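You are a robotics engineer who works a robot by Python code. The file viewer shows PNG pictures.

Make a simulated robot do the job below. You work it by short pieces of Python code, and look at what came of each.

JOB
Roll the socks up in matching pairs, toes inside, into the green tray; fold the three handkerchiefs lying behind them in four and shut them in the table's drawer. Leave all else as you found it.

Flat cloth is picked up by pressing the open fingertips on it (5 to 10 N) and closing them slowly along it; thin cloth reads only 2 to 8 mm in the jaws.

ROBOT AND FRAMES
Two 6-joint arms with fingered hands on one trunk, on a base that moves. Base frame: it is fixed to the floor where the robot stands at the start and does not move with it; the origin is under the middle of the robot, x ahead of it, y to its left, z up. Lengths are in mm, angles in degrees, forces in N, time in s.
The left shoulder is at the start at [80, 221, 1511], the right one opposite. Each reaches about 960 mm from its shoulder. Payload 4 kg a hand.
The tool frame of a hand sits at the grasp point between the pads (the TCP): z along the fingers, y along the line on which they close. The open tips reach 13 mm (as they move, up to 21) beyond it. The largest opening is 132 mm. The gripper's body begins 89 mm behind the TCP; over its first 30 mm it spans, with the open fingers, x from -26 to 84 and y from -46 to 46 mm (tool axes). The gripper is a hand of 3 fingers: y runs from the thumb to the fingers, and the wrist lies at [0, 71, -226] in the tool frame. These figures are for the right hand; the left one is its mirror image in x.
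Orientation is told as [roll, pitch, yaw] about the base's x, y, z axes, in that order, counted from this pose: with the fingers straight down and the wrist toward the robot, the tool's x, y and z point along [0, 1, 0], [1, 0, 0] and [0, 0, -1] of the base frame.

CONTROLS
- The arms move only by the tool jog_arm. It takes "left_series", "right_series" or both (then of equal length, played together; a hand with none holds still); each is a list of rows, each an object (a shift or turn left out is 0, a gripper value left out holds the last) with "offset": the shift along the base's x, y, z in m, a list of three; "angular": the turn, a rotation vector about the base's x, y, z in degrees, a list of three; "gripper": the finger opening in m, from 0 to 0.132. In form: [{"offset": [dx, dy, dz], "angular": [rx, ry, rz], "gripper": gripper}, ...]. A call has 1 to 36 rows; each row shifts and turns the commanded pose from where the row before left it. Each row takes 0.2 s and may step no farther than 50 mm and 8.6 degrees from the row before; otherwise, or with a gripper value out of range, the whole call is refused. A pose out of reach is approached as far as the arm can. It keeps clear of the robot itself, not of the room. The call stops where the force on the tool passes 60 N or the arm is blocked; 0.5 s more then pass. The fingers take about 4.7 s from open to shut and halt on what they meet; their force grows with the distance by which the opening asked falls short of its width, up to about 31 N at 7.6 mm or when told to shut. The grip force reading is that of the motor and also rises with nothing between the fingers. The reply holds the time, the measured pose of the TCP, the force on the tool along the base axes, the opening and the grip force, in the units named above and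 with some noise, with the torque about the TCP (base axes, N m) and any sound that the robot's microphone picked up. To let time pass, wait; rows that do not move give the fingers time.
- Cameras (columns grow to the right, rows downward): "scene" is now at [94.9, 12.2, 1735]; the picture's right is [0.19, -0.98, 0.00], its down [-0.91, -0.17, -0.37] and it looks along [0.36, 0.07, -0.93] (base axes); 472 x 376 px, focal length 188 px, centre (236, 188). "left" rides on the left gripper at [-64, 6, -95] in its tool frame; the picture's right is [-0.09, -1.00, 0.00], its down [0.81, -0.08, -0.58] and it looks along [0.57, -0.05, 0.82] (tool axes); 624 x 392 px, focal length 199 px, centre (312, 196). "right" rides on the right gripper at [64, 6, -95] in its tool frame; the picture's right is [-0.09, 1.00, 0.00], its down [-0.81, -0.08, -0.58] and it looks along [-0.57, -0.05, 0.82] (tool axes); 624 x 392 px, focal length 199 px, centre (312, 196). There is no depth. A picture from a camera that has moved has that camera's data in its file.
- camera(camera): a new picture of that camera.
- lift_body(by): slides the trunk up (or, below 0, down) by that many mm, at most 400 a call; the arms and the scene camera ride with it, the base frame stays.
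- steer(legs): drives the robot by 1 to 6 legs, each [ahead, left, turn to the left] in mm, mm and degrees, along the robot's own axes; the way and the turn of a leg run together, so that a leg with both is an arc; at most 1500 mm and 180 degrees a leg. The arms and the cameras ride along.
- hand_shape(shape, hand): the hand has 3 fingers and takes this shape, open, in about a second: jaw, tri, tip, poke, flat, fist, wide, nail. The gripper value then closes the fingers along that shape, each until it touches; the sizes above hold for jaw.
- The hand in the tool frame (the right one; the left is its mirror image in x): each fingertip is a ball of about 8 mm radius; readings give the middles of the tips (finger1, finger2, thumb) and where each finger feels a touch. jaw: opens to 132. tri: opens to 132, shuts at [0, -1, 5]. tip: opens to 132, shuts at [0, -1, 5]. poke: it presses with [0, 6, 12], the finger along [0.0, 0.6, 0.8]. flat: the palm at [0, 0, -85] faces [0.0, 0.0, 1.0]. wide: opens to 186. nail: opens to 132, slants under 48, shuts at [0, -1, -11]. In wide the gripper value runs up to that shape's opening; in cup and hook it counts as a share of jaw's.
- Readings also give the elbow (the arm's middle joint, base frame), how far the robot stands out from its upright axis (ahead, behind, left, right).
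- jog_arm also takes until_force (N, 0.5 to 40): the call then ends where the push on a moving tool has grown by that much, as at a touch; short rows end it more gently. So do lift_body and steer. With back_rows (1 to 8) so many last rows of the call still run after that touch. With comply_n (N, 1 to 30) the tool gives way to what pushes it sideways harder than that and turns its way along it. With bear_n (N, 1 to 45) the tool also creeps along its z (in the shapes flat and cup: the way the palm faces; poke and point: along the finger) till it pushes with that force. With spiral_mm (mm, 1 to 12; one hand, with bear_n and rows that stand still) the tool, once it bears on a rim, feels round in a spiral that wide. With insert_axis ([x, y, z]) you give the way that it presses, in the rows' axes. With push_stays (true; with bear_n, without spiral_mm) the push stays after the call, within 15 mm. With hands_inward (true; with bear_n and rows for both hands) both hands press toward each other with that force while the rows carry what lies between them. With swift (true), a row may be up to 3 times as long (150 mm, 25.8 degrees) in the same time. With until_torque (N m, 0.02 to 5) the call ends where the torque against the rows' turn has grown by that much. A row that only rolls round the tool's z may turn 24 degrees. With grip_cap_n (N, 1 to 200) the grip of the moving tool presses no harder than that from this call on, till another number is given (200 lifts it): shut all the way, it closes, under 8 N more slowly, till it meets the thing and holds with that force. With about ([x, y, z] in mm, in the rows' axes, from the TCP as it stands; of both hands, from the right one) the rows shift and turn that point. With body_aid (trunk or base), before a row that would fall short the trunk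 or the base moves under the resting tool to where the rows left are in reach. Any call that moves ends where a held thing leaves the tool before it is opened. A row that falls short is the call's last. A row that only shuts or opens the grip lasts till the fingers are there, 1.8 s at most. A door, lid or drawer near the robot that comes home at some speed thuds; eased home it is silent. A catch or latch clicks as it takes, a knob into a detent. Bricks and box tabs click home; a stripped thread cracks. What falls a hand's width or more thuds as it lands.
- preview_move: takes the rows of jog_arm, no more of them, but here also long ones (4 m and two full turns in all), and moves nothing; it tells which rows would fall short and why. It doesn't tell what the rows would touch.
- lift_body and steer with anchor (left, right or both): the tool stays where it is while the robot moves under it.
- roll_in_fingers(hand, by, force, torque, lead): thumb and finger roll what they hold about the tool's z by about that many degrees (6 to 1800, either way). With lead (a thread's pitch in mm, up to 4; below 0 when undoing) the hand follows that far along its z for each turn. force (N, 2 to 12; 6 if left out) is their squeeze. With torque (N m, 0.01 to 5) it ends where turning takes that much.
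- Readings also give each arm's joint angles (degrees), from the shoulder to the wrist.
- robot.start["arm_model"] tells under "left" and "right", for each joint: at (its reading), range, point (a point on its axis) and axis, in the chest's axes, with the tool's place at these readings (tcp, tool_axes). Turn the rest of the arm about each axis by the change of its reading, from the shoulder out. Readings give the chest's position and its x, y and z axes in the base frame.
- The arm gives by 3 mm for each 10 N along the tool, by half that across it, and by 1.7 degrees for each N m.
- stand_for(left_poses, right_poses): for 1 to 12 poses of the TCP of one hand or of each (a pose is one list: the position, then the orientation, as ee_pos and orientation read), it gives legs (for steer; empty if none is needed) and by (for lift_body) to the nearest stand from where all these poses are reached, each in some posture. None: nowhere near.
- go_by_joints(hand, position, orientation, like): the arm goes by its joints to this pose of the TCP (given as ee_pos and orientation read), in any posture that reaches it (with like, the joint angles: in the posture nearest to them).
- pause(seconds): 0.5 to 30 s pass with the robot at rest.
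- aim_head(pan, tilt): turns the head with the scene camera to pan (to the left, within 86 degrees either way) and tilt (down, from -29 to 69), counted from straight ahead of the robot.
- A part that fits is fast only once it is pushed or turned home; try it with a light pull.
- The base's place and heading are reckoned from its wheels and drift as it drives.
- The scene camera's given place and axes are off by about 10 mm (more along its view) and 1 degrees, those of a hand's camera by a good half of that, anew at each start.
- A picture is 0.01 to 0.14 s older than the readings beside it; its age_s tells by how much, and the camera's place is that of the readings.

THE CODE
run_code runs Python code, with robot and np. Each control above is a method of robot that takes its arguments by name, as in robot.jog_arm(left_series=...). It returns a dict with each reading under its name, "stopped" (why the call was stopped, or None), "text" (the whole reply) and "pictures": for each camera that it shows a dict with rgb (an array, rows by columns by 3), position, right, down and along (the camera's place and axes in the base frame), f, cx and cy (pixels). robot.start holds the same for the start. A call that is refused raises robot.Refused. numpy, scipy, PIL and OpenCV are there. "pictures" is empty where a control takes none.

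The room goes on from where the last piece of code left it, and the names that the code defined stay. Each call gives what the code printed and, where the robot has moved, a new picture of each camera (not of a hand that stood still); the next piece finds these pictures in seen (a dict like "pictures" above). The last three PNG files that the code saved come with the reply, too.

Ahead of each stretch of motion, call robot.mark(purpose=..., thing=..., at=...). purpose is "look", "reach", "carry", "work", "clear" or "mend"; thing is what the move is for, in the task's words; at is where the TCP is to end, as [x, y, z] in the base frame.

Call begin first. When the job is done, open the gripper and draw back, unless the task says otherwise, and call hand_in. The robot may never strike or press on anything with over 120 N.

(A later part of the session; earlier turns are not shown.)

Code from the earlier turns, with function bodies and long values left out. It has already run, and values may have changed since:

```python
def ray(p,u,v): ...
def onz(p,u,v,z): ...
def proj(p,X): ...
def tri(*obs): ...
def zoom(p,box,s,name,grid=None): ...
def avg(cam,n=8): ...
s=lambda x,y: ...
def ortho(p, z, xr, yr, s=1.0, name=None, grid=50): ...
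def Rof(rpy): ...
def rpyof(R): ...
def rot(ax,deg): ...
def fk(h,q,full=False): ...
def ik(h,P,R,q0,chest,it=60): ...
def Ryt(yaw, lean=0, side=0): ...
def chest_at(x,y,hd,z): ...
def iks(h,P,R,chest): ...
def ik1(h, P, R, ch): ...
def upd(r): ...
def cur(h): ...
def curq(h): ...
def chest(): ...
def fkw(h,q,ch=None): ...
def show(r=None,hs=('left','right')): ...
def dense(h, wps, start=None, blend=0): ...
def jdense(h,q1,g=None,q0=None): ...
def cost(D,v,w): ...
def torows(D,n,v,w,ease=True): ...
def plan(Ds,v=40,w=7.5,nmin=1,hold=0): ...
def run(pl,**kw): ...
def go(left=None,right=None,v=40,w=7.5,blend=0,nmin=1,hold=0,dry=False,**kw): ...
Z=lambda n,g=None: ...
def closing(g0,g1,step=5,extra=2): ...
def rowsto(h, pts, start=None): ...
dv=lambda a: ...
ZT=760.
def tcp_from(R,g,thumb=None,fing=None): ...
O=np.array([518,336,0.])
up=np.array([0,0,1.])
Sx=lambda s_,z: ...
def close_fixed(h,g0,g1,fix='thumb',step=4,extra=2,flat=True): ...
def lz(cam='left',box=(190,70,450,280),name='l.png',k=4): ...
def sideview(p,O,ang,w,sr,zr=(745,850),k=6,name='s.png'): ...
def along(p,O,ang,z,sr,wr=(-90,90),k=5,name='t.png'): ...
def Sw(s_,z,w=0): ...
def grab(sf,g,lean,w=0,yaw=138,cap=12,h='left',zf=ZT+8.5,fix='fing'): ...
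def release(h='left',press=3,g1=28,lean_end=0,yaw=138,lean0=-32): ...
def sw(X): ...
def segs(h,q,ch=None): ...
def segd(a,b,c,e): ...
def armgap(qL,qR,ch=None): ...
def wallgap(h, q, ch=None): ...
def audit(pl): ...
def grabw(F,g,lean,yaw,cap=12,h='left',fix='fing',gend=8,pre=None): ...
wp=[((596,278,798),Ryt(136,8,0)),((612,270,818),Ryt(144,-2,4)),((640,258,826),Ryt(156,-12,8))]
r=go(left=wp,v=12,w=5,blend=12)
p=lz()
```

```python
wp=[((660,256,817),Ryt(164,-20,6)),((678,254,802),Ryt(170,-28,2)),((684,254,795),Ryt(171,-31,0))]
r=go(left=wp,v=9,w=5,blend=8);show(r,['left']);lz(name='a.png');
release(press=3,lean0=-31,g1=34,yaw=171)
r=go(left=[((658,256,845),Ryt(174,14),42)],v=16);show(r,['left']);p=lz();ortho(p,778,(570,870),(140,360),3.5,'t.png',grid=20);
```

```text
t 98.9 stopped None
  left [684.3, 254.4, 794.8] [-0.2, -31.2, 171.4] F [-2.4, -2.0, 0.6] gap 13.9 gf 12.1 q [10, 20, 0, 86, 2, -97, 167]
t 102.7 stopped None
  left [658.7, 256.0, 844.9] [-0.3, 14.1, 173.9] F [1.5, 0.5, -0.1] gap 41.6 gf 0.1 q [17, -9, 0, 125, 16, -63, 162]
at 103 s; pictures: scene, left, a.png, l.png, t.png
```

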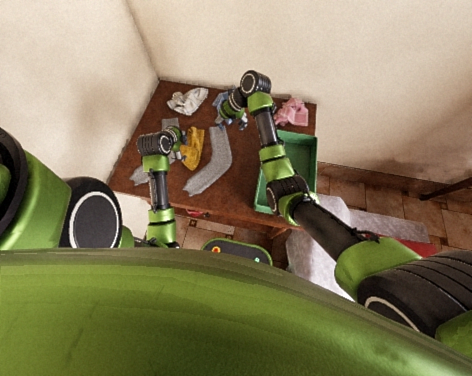

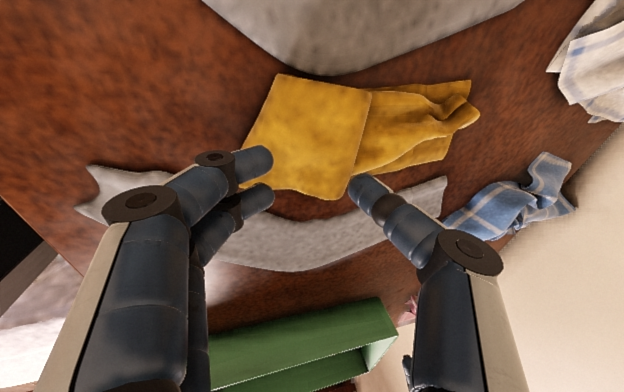

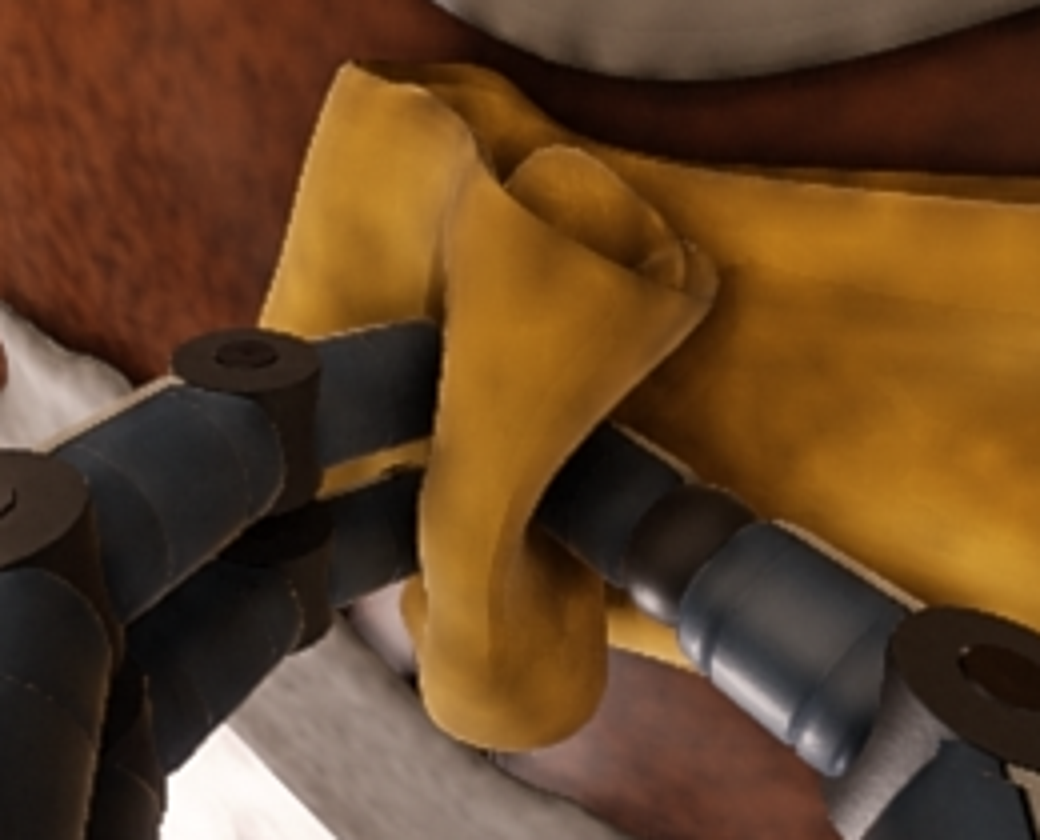

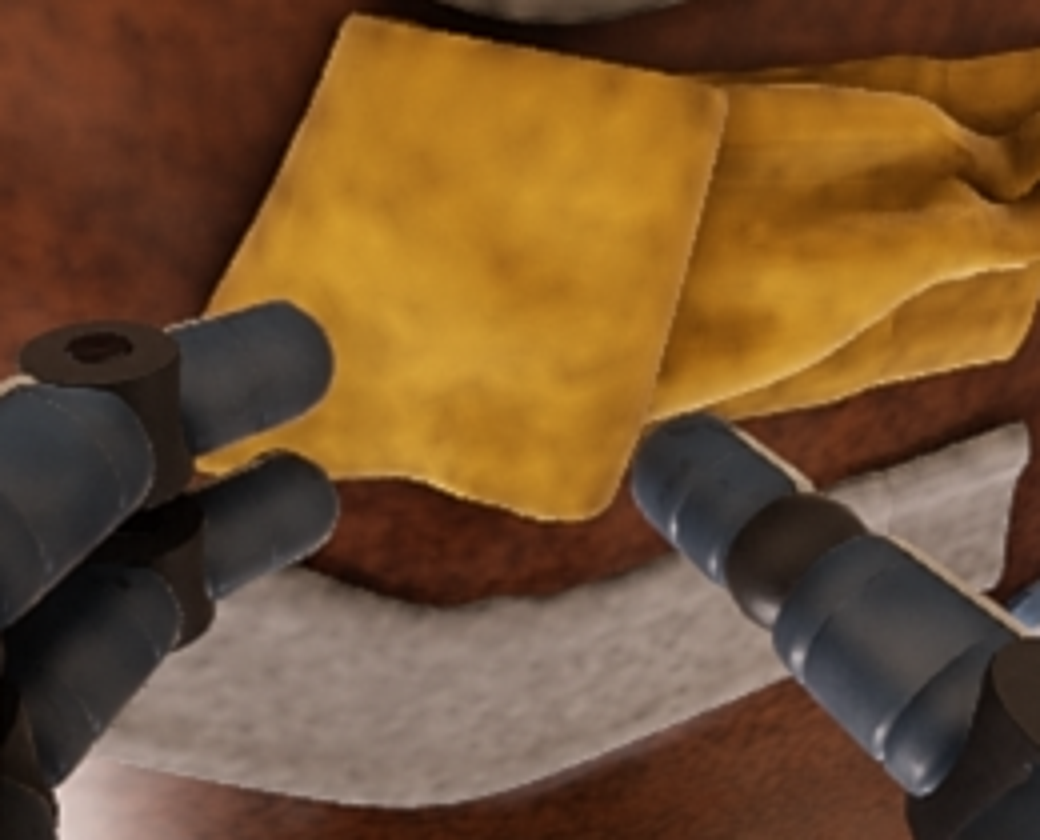

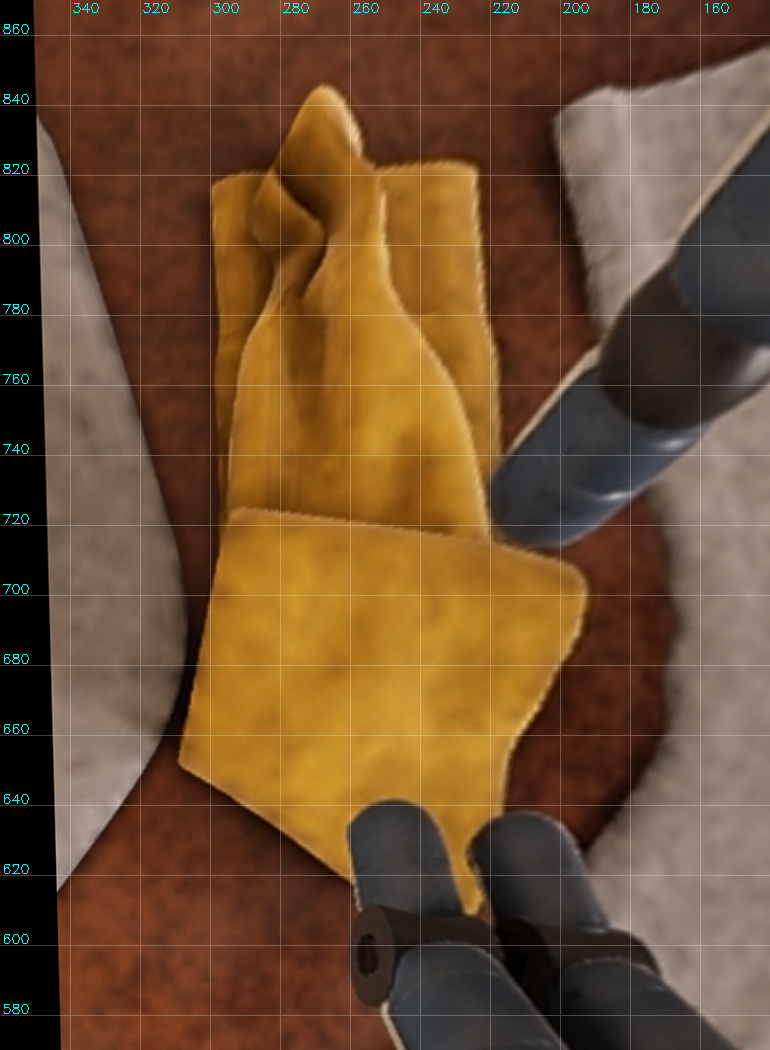

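```python
grabw((606,259,ZT+9.5),58,11,162,gend=16);lz(name='a.png');
print(cur('left')[0])
wp=[((626,255,800),Ryt(164,4,0)),((642,256,822),Ryt(168,-8,0)),((668,257,830),Ryt(171,-20,0)),((690,258,818),Ryt(172,-30,0))]
r=go(left=wp,v=12,w=5,blend=12);show(r,['left']);p=lz();pr_=lz('right',(60,40,260,240),'r.png',5);
```

```text
t 104.2 stopped None
  left [638.9, 248.7, 781.5] [0.1, 11.1, 162.2] F [0.9, 0.2, 1.3] gap 57.4 gf 0.0 q [20, -12, 0, 117, 28, -62, 144]
t 107.5 stopped None
  left [619.8, 254.5, 779.1] [0.1, 11.1, 162.2] F [2.0, 0.0, 3.5] gap 11.0 gf 11.7 q [22, -14, 0, 119, 30, -62, 142]
[619.8 254.5 779.1]
t 110.5 stopped None
  left [689.5, 258.0, 816.5] [0.1, -30.2, 171.9] F [-2.5, -2.2, 0.1] gap 10.8 gf 12.0 q [10, 21, 0, 88, 2, -99, 168]
at 111 s; pictures: scene, left, a.png, l.png, r.png
```

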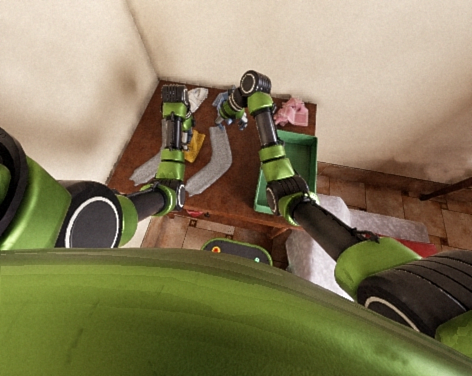

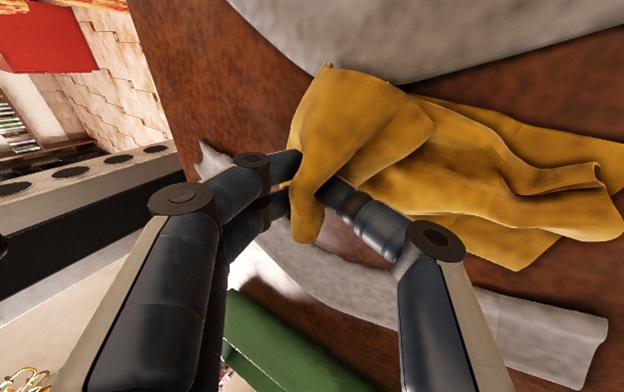

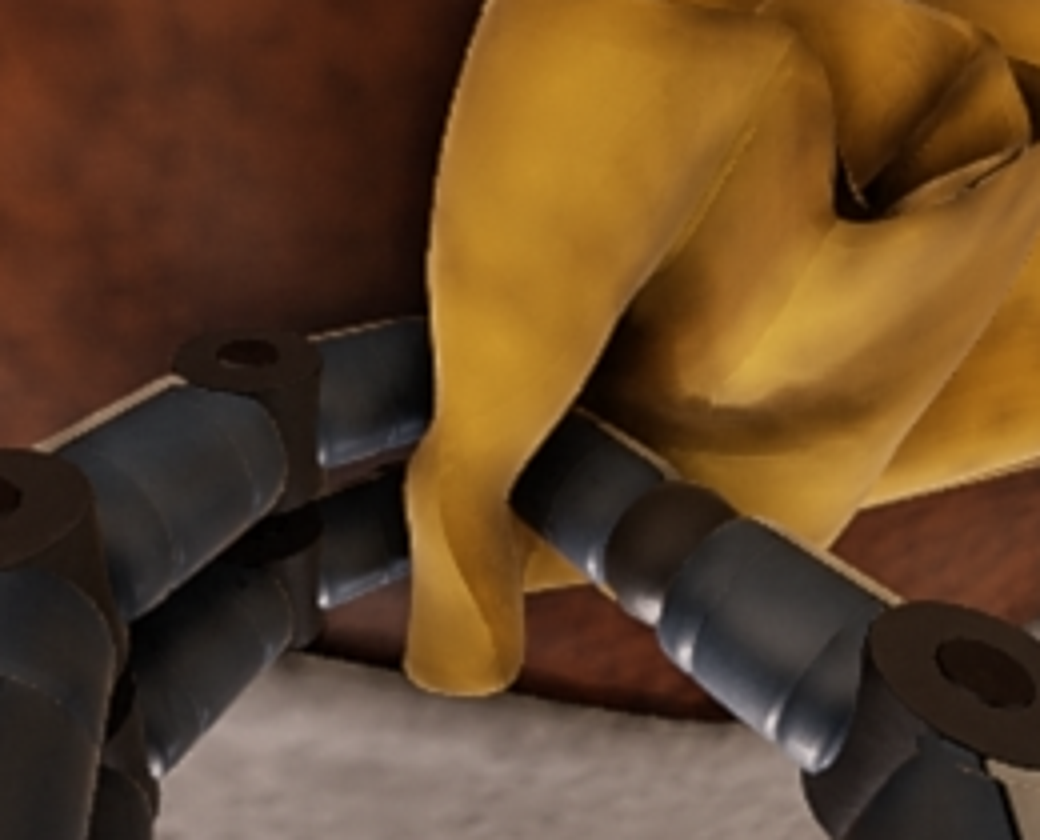

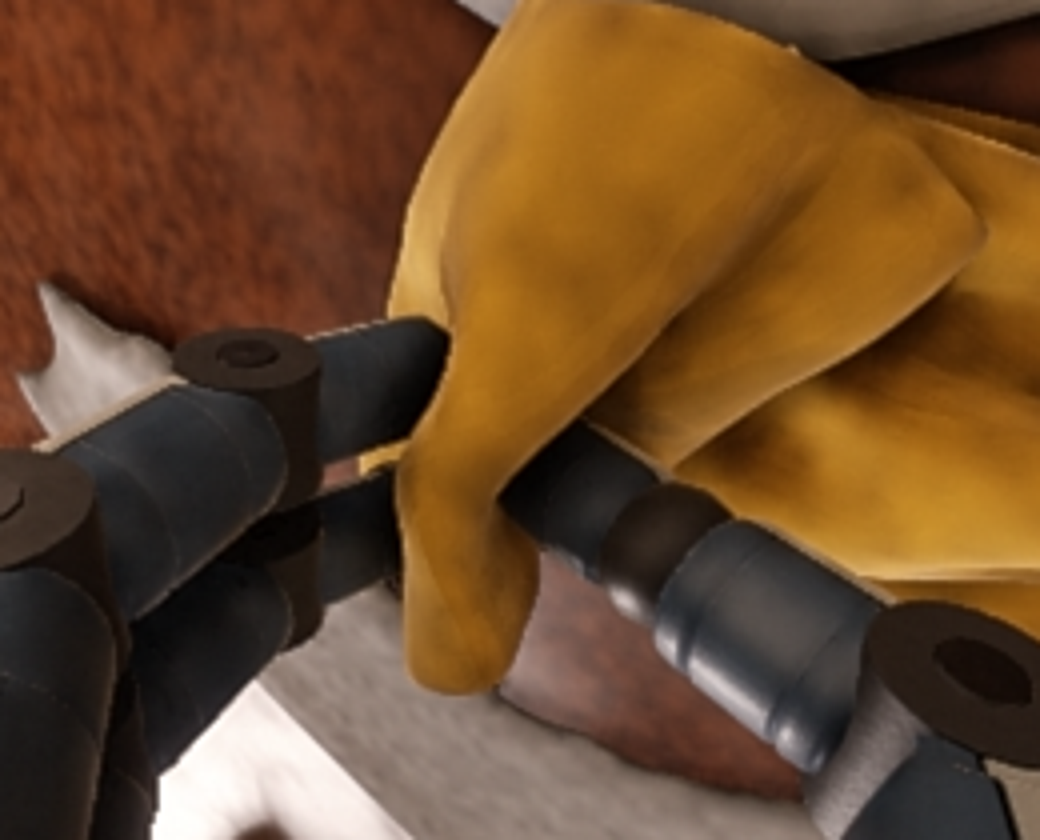

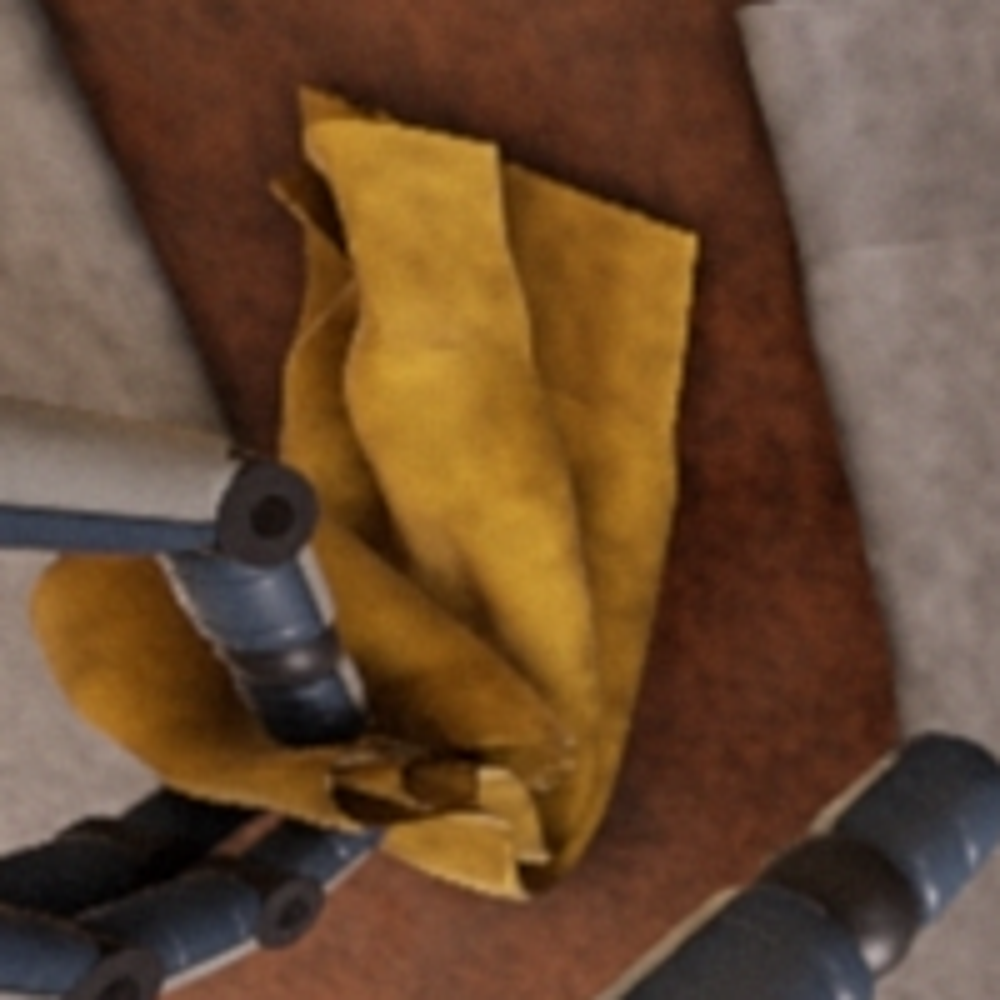

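```python
ortho(p,768,(600,880),(160,380),3.5,'l.png',grid=20);ortho(pr_,768,(600,880),(160,380),3.5,'r.png',grid=20);
```

```text
at 111 s; pictures: l.png, r.png
```

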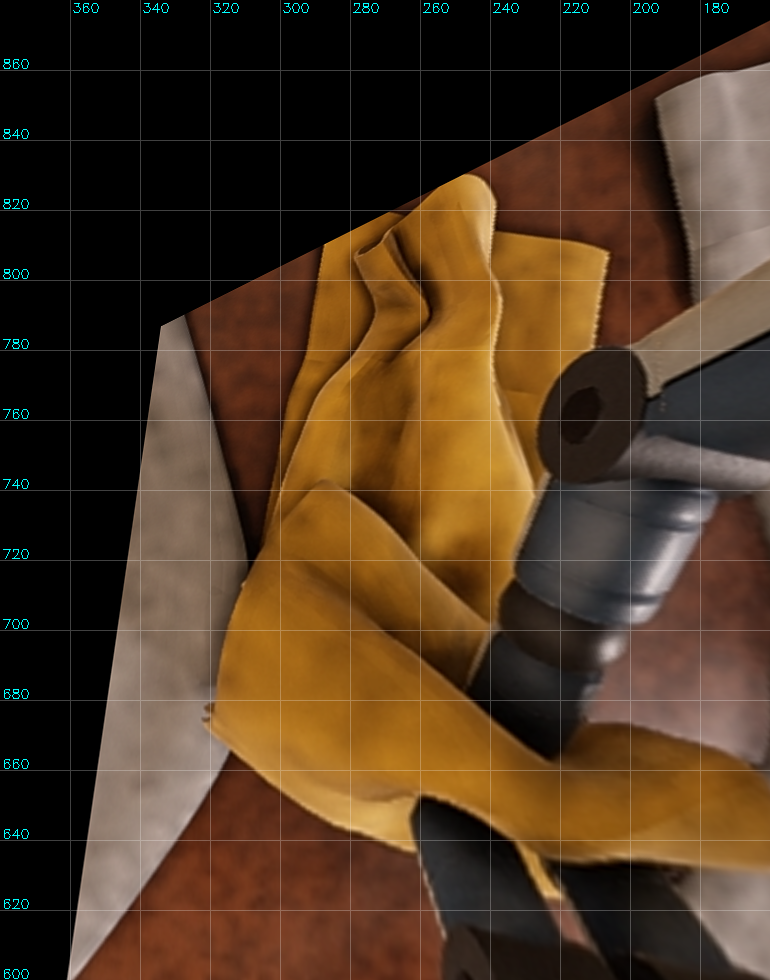

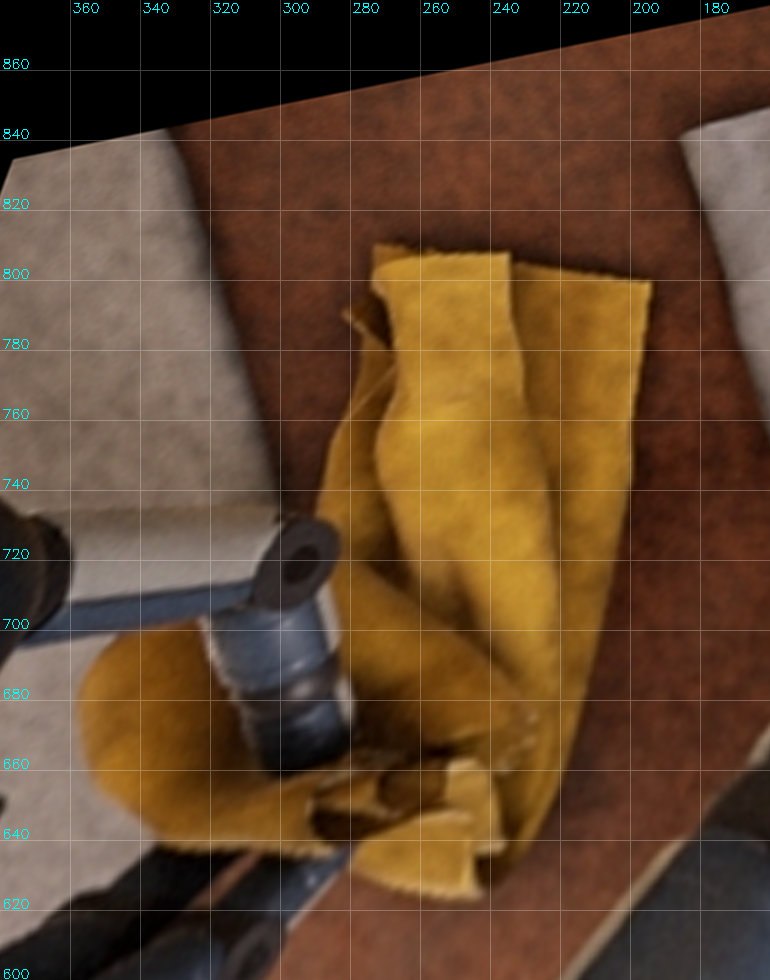

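```python
wp=[((712,258,814),Ryt(172,-33,0)),((728,256,802),Ryt(172,-35,0))]
r=go(left=wp,v=9,w=5,blend=8);show(r,['left']);lz(name='a.png',box=(190,30,490,280),k=3.5);
release(press=6,lean0=-35,g1=34,yaw=172)
r=go(left=[((700,258,852),Ryt(170,12),50)],v=16);show(r,['left']);p=lz(box=(190,30,490,280),k=3.5);ortho(p,782,(600,880),(140,360),3.5,'t.png',grid=20);pr_=lz('right',(60,40,260,240),'r.png',5);
```

```text
t 112.6 stopped None
  left [728.3, 255.8, 802.3] [0.0, -34.9, 172.0] F [-2.8, -2.5, 0.7] gap 10.8 gf 11.9 q [9, 29, 0, 72, 1, -96, 168]
t 116.5 stopped None
  left [700.5, 258.2, 851.8] [-0.2, 12.0, 170.3] F [0.9, 0.6, -0.1] gap 49.5 gf 0.0 q [17, -1, 0, 118, 18, -68, 160]
at 117 s; pictures: scene, left, l.png, t.png, r.png
```

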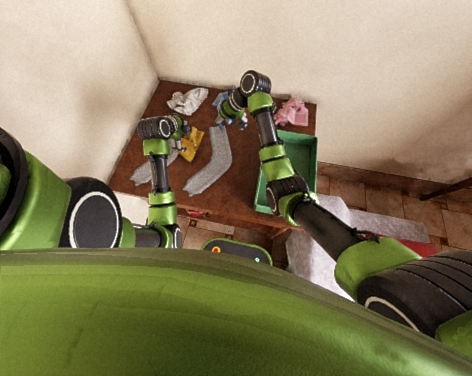

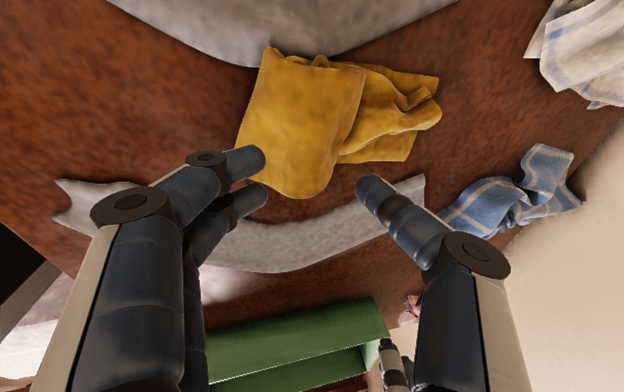

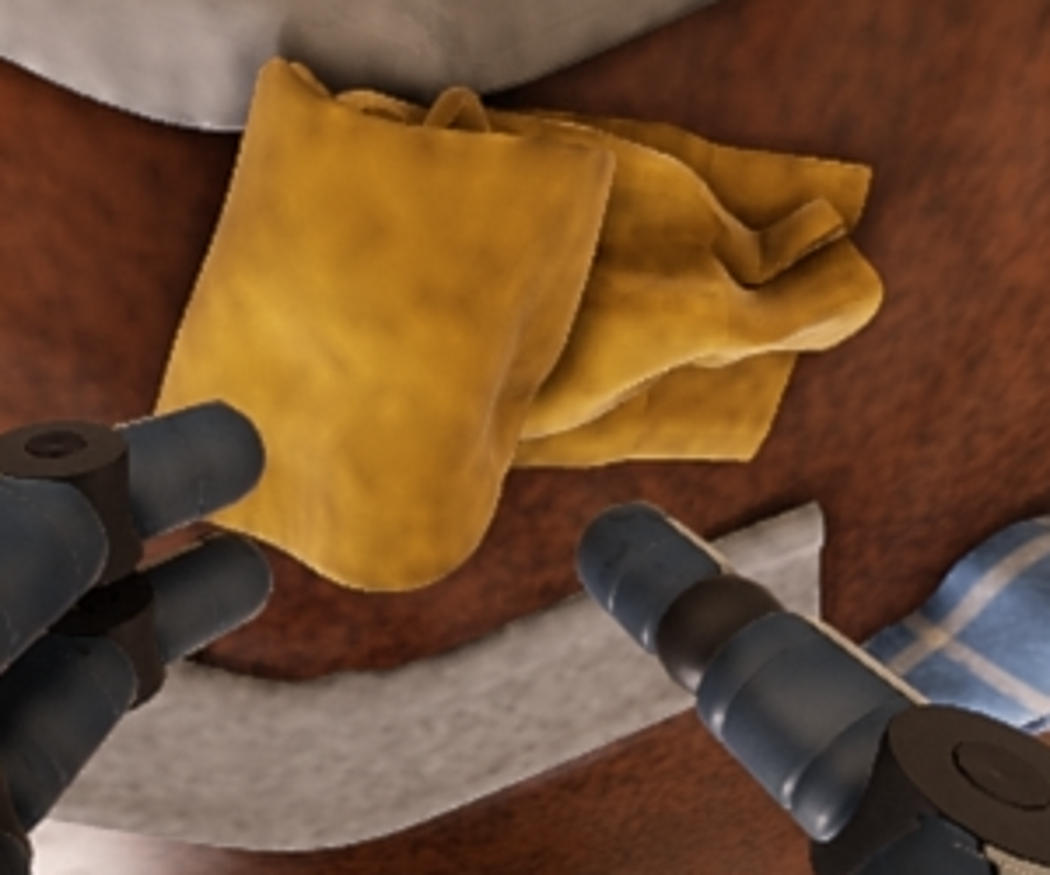

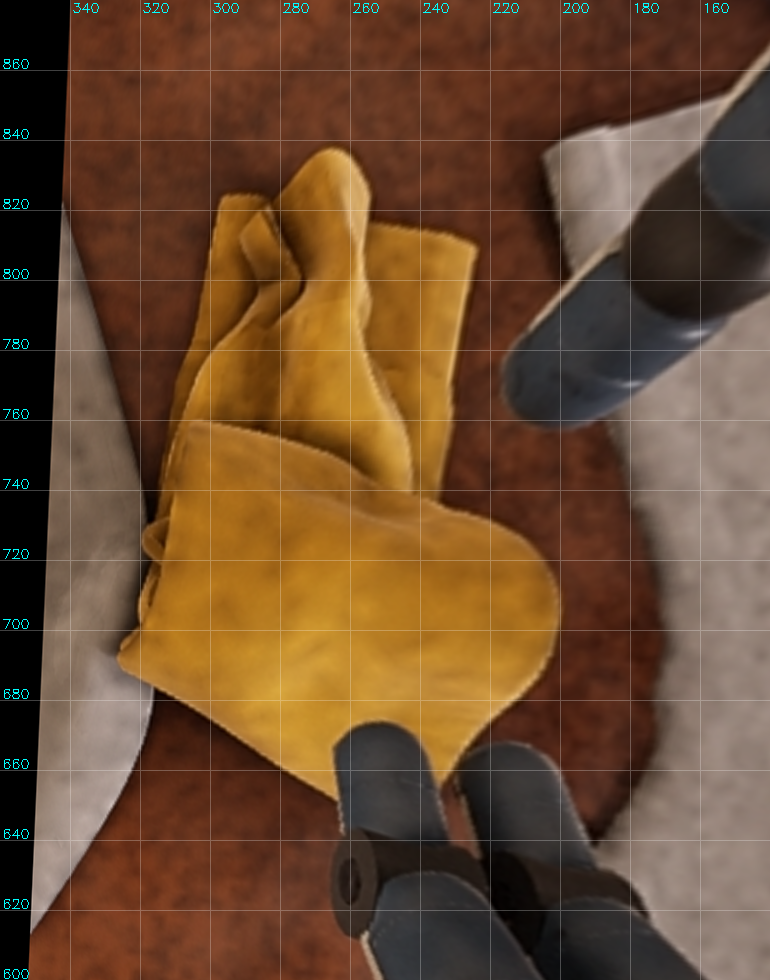

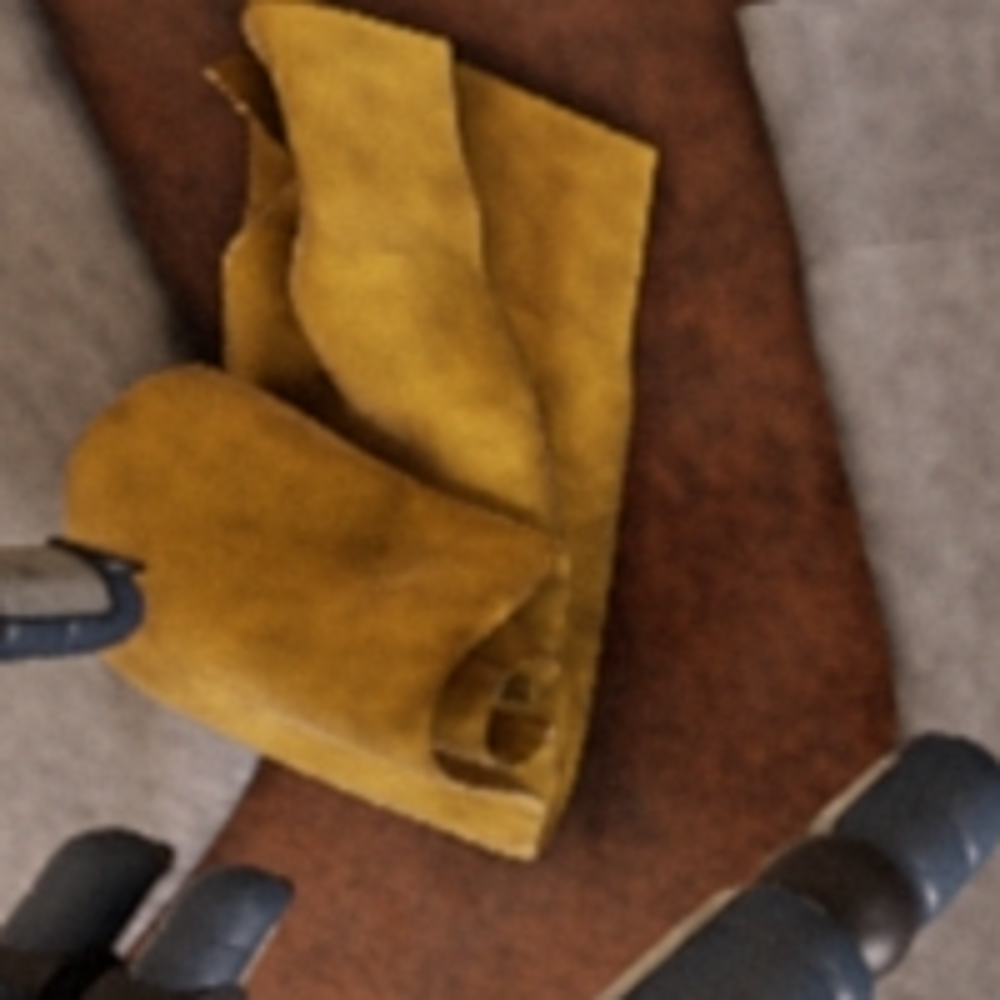

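```python
grabw((654,285,ZT+9.5),48,17,155,gend=18,fix=0.5);lz(name='a.png',box=(190,30,490,280),k=3.5);
P=cur('left')[0];print(P)
wp=[((682,273,803),Ryt(158,6,0)),((700,268,826),Ryt(163,-8,0)),((730,262,835),Ryt(168,-20,0)),((760,258,825),Ryt(171,-30,0)),((780,255,805),Ryt(171,-34,0))]
r=go(left=wp,v=12,w=5,blend=12);show(r,['left']);p=lz(box=(190,30,490,280),k=3.5);pr_=lz('right',(40,0,240,200),'r.png',5);
```

```text
t 118.0 stopped None
  left [680.1, 272.5, 784.1] [0.1, 17.4, 154.8] F [1.9, 0.3, 1.4] gap 48.2 gf 0.1 q [26, -6, 0, 110, 43, -64, 129]
t 120.1 stopped None
  left [673.7, 275.5, 782.0] [0.1, 17.4, 154.8] F [2.8, 0.1, 2.8] gap 17.6 gf 12.2 q [27, -6, 0, 110, 43, -64, 128]
[673.7 275.5 782. ]
t 124.0 stopped None
  left [779.4, 255.3, 803.8] [0.1, -34.2, 170.9] F [-2.5, -2.4, 0.7] gap 14.3 gf 12.5 q [9, 39, 0, 56, 1, -89, 168]
at 125 s; pictures: scene, left, a.png, l.png, r.png
```

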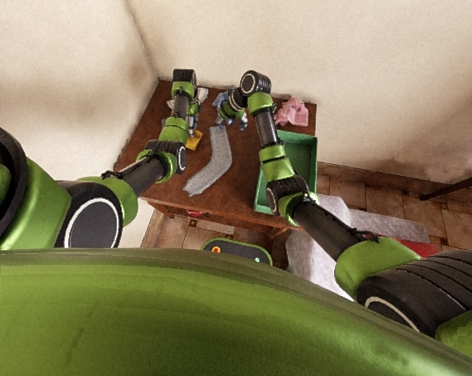

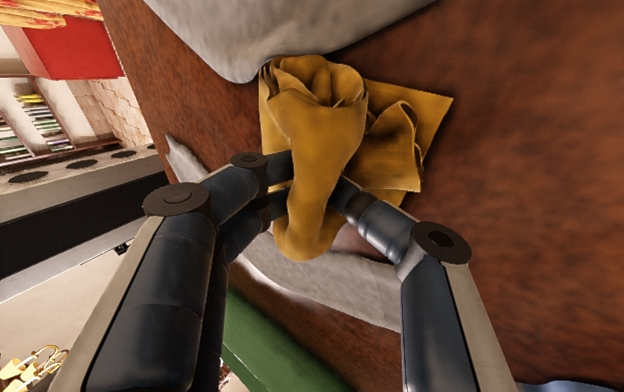

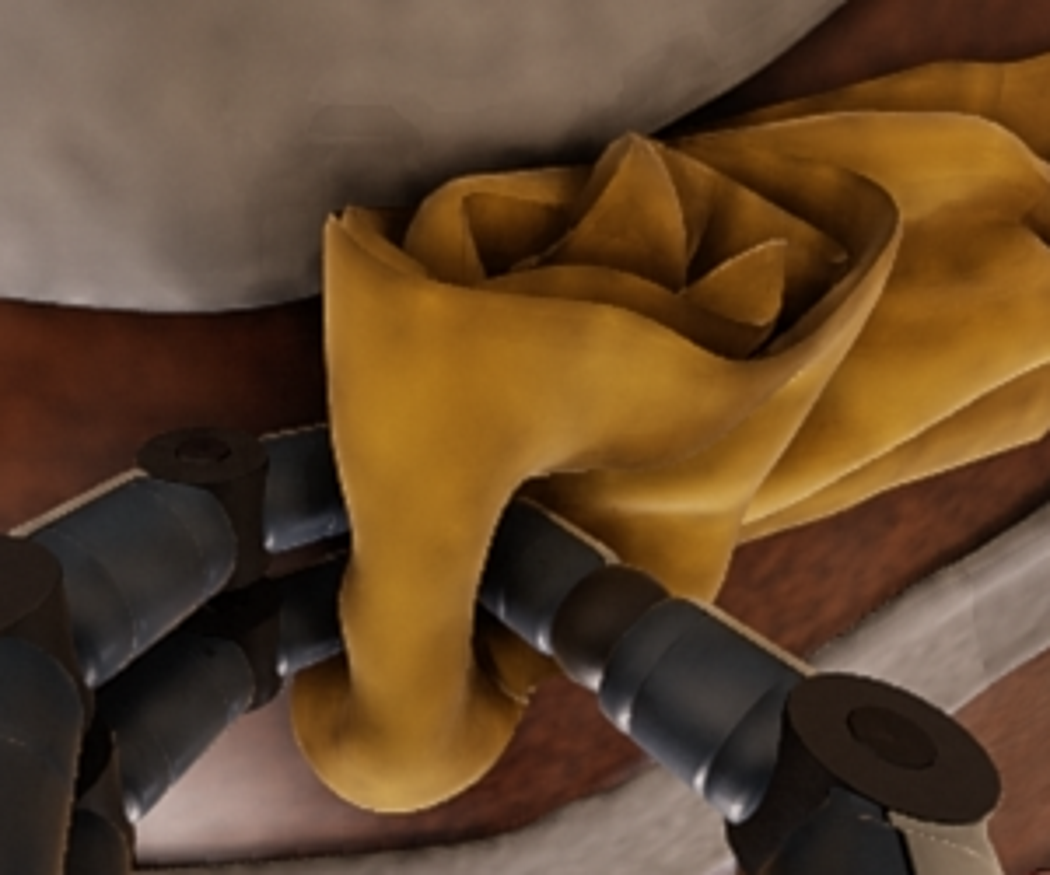

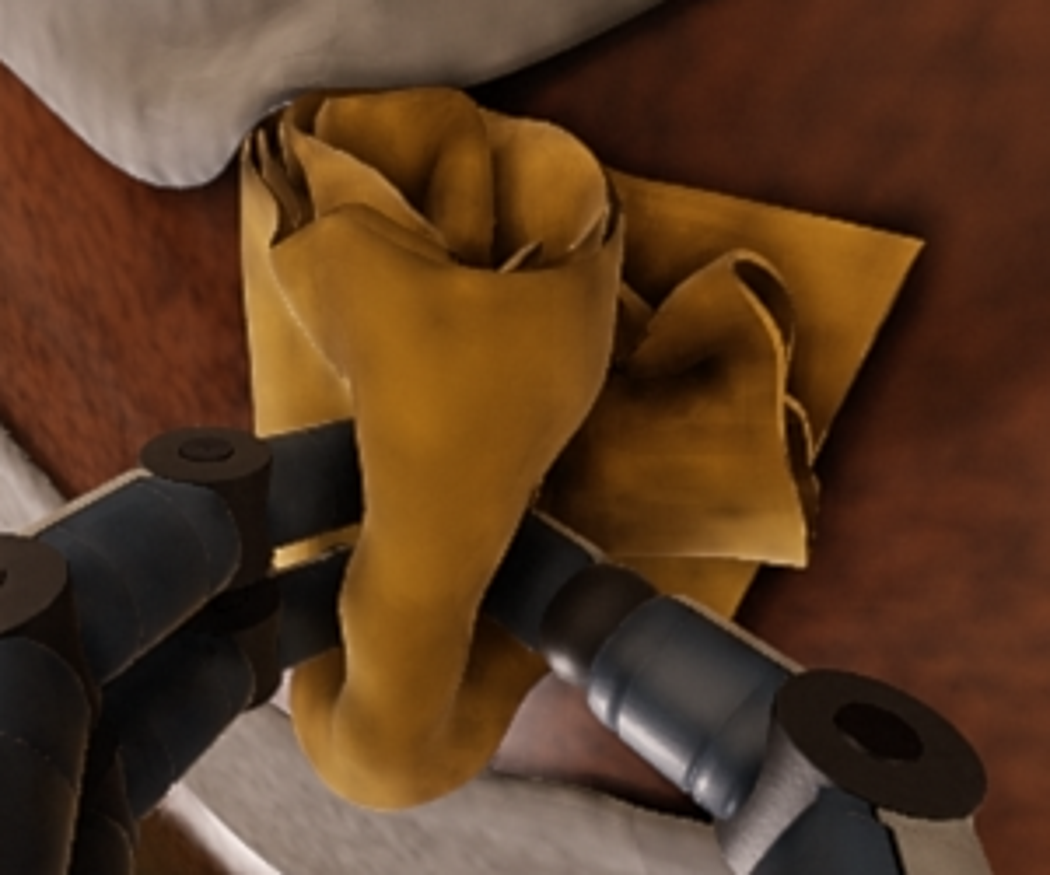

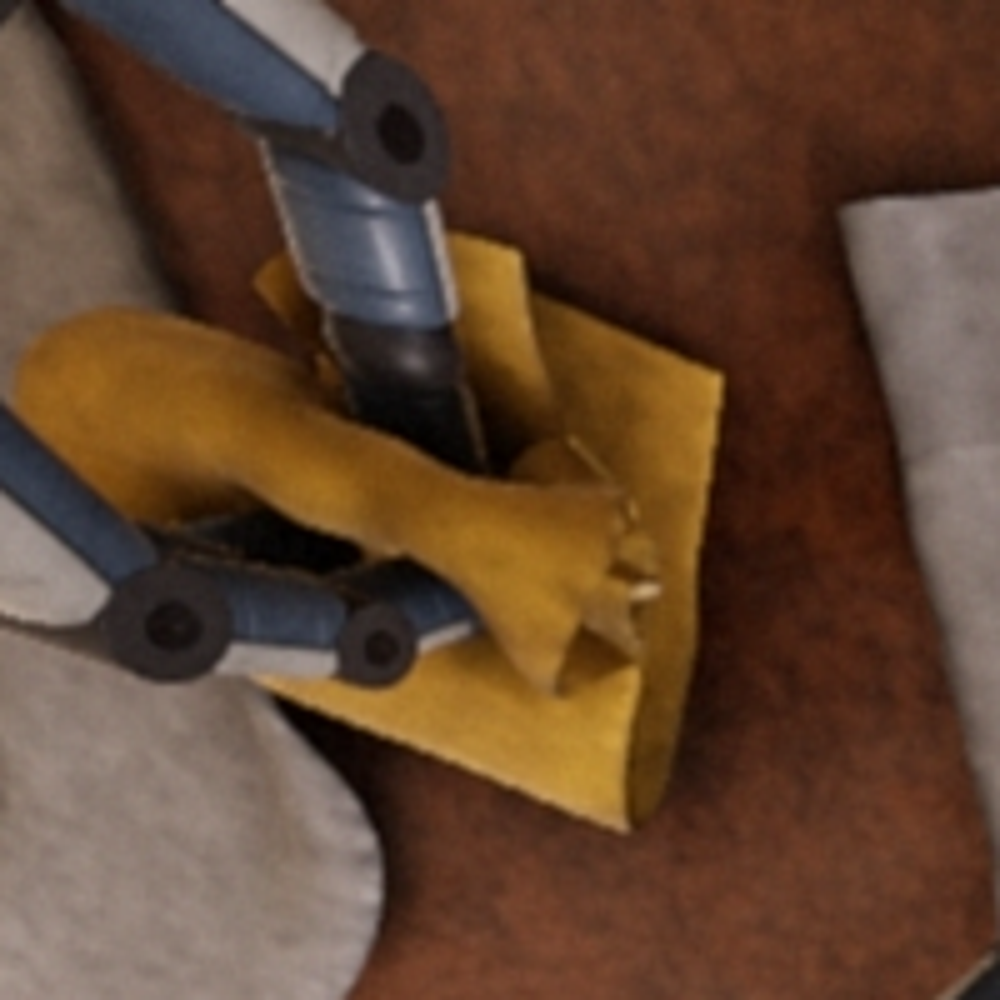

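```python
release(press=4,lean0=-34,g1=38,yaw=171)
r=go(left=[((755,262,862),Ryt(165,12),50)],v=16);show(r,['left']);p=lz(box=(190,30,490,280),k=3.5);ortho(p,785,(640,900),(140,380),3.5,'t.png',grid=20);pr_=lz('right',(40,0,240,200),'r.png',5);
```

```text
t 128.1 stopped None
  left [755.7, 261.9, 861.4] [0.1, 12.1, 165.2] F [1.2, 0.5, -0.2] gap 49.3 gf 0.1 q [17, 8, 0, 109, 22, -70, 155]
at 128 s; pictures: scene, left, l.png, t.png, r.png
```

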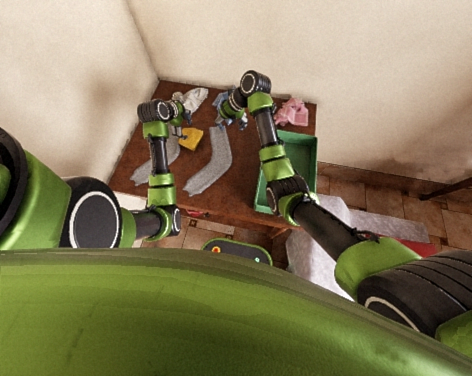

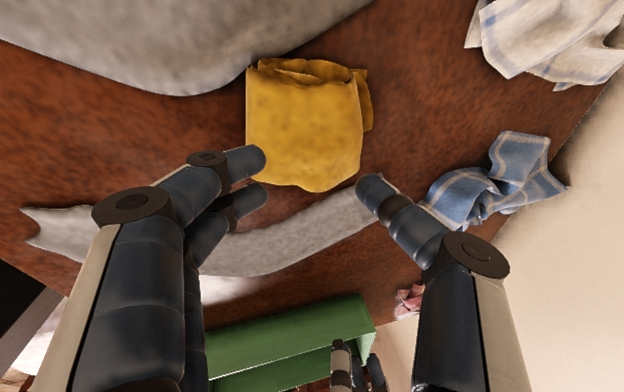

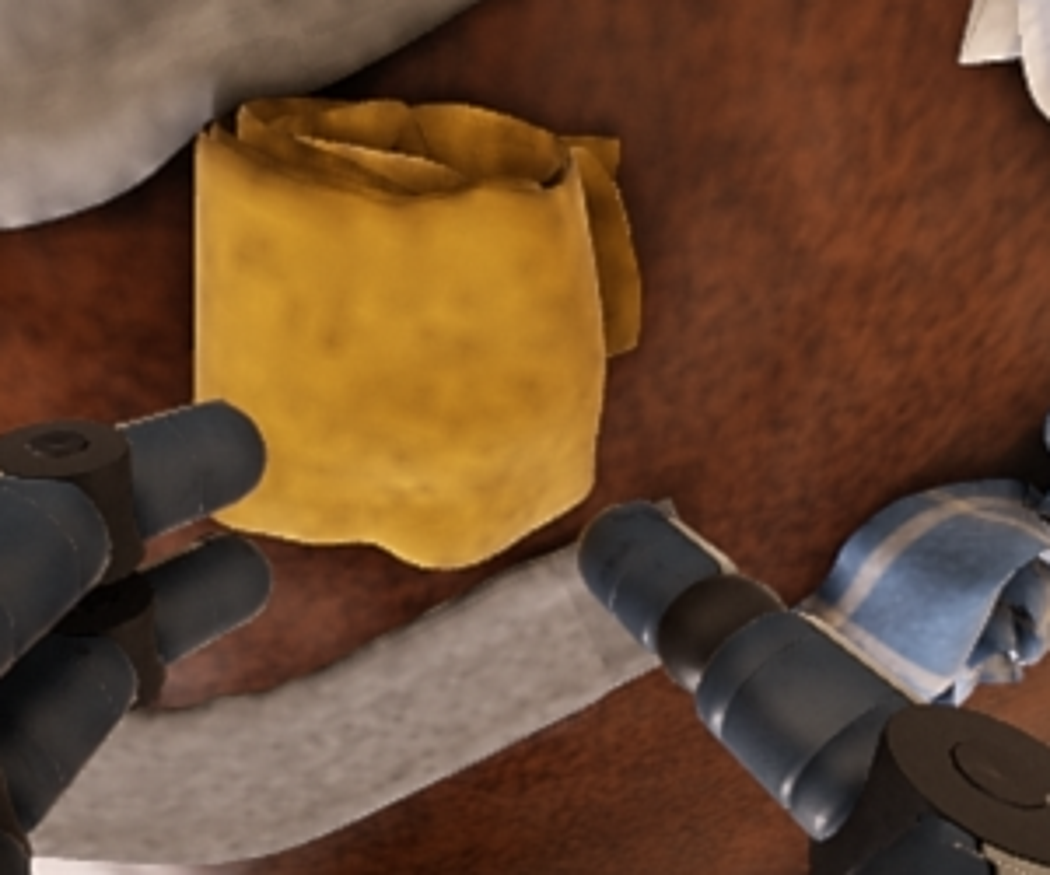

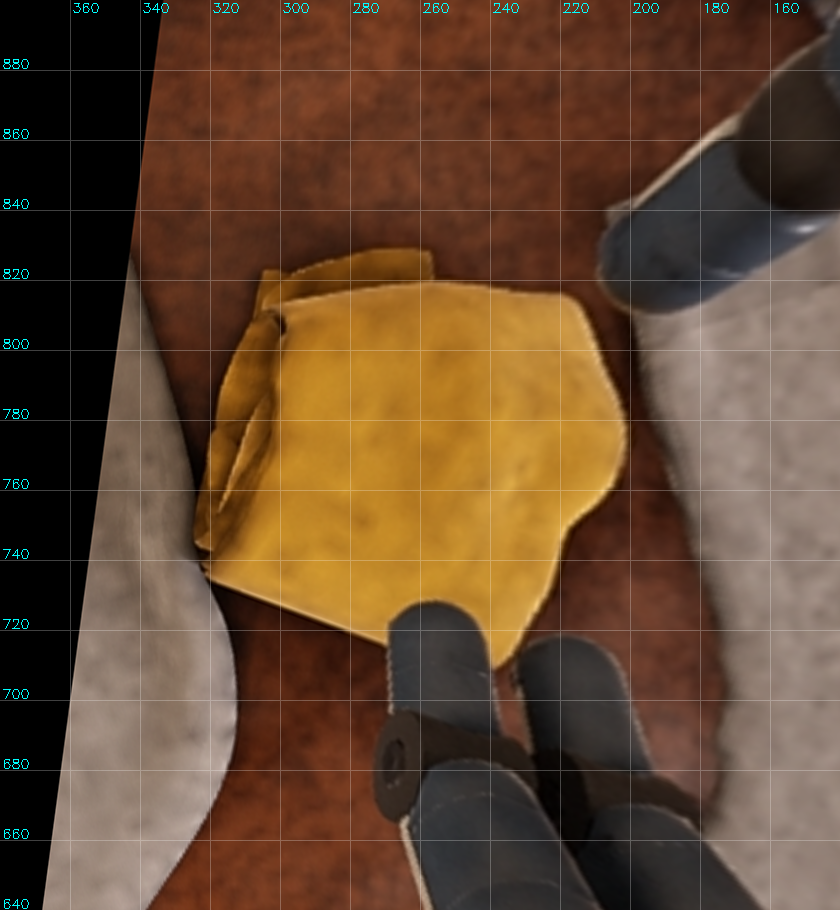

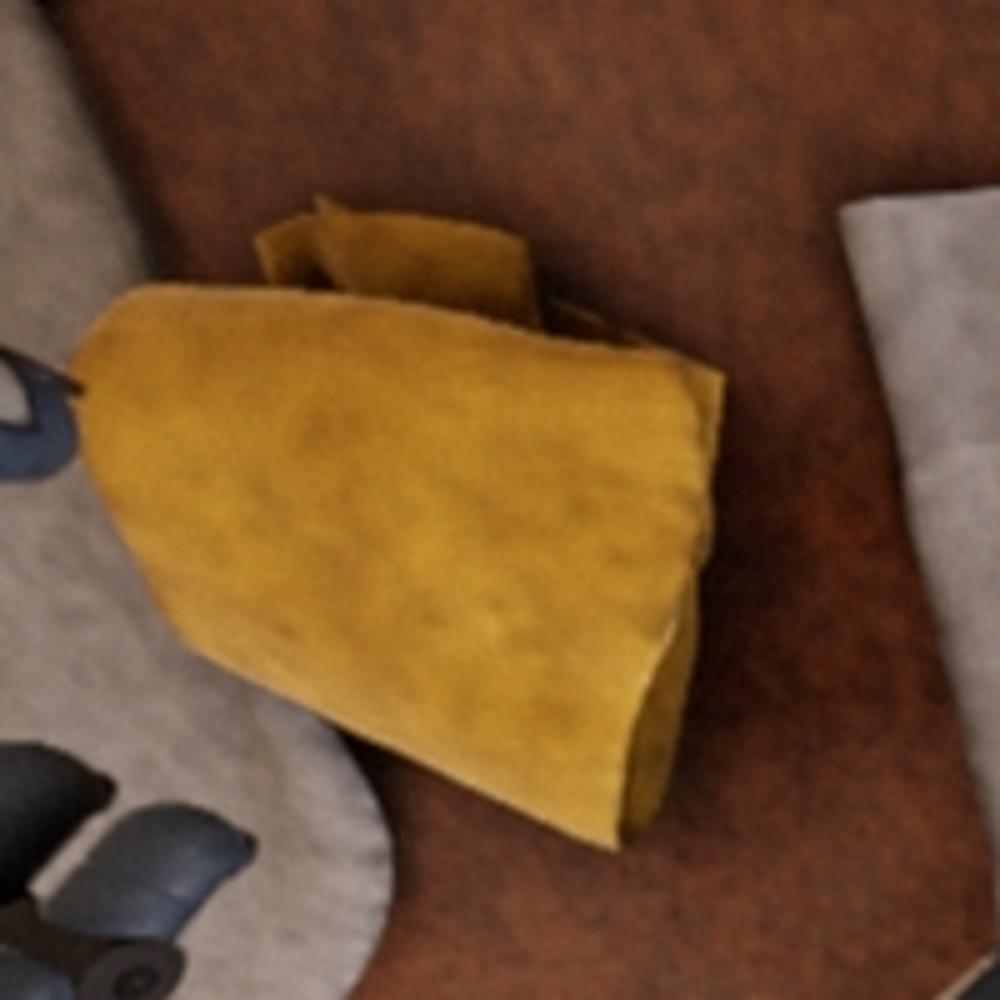

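```python
robot.mark(purpose='reach',thing='yellow roll',at=[772,264,776])
q=curq('right').copy();q[0]+=48;q[1]+=0;q[3]+=8
print(fkw('right',q)[0],rpyof(fkw('right',q)[1]))
R=Ryt(169,0)
pl=plan({'left':dense('left',[((768,264,850),Ryt(168,4),112),((772,263,822),R,112)],blend=10),'right':jdense('right',q)},nmin=12);audit(pl)
show(run(pl))
r=go(left=[((772,263,775.5),R,112)],v=14);show(r,['left']);lz(name='a.png',box=(160,30,490,280),k=3.2);
r=upd(robot.jog_arm(left_series=closing(112,46,5.5,2),grip_cap_n=6));show(r,['left']);lz(box=(160,30,490,280),k=3.2);
```

```text
[ 802.57690855 -458.73117997  957.26094504] [  20.25150077    0.46017163 -120.91687209]
rows 15 min arm gap 136 (row 0), wall gap 169, min z L 822 R 902
t 132.4 stopped None
  left [771.1, 262.1, 822.9] [0.0, -0.1, 168.9] F [0.2, -0.3, 0.2] gap 111.1 gf 0.0 q [14, 15, 0, 96, 13, -74, 161]
  right [805.4, -459.6, 954.9] [20.1, 0.5, -121.0] F [-0.5, 0.3, -0.2] gap 59.8 gf 0.1 q [21, 35, 0, 85, 39, -95, 100]
t 134.0 stopped None
  left [771.9, 263.6, 775.6] [0.1, 0.0, 168.9] F [0.2, -0.5, 0.2] gap 111.1 gf 0.1 q [14, 14, 0, 90, 14, -66, 159]
t 138.4 stopped None
  left [772.0, 263.2, 775.3] [0.0, -0.1, 168.9] F [0.2, -0.3, 0.4] gap 40.5 gf 1.3 q [14, 14, 0, 90, 14, -66, 159]
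at 139 s; pictures: scene, right, left, a.png, l.png
```

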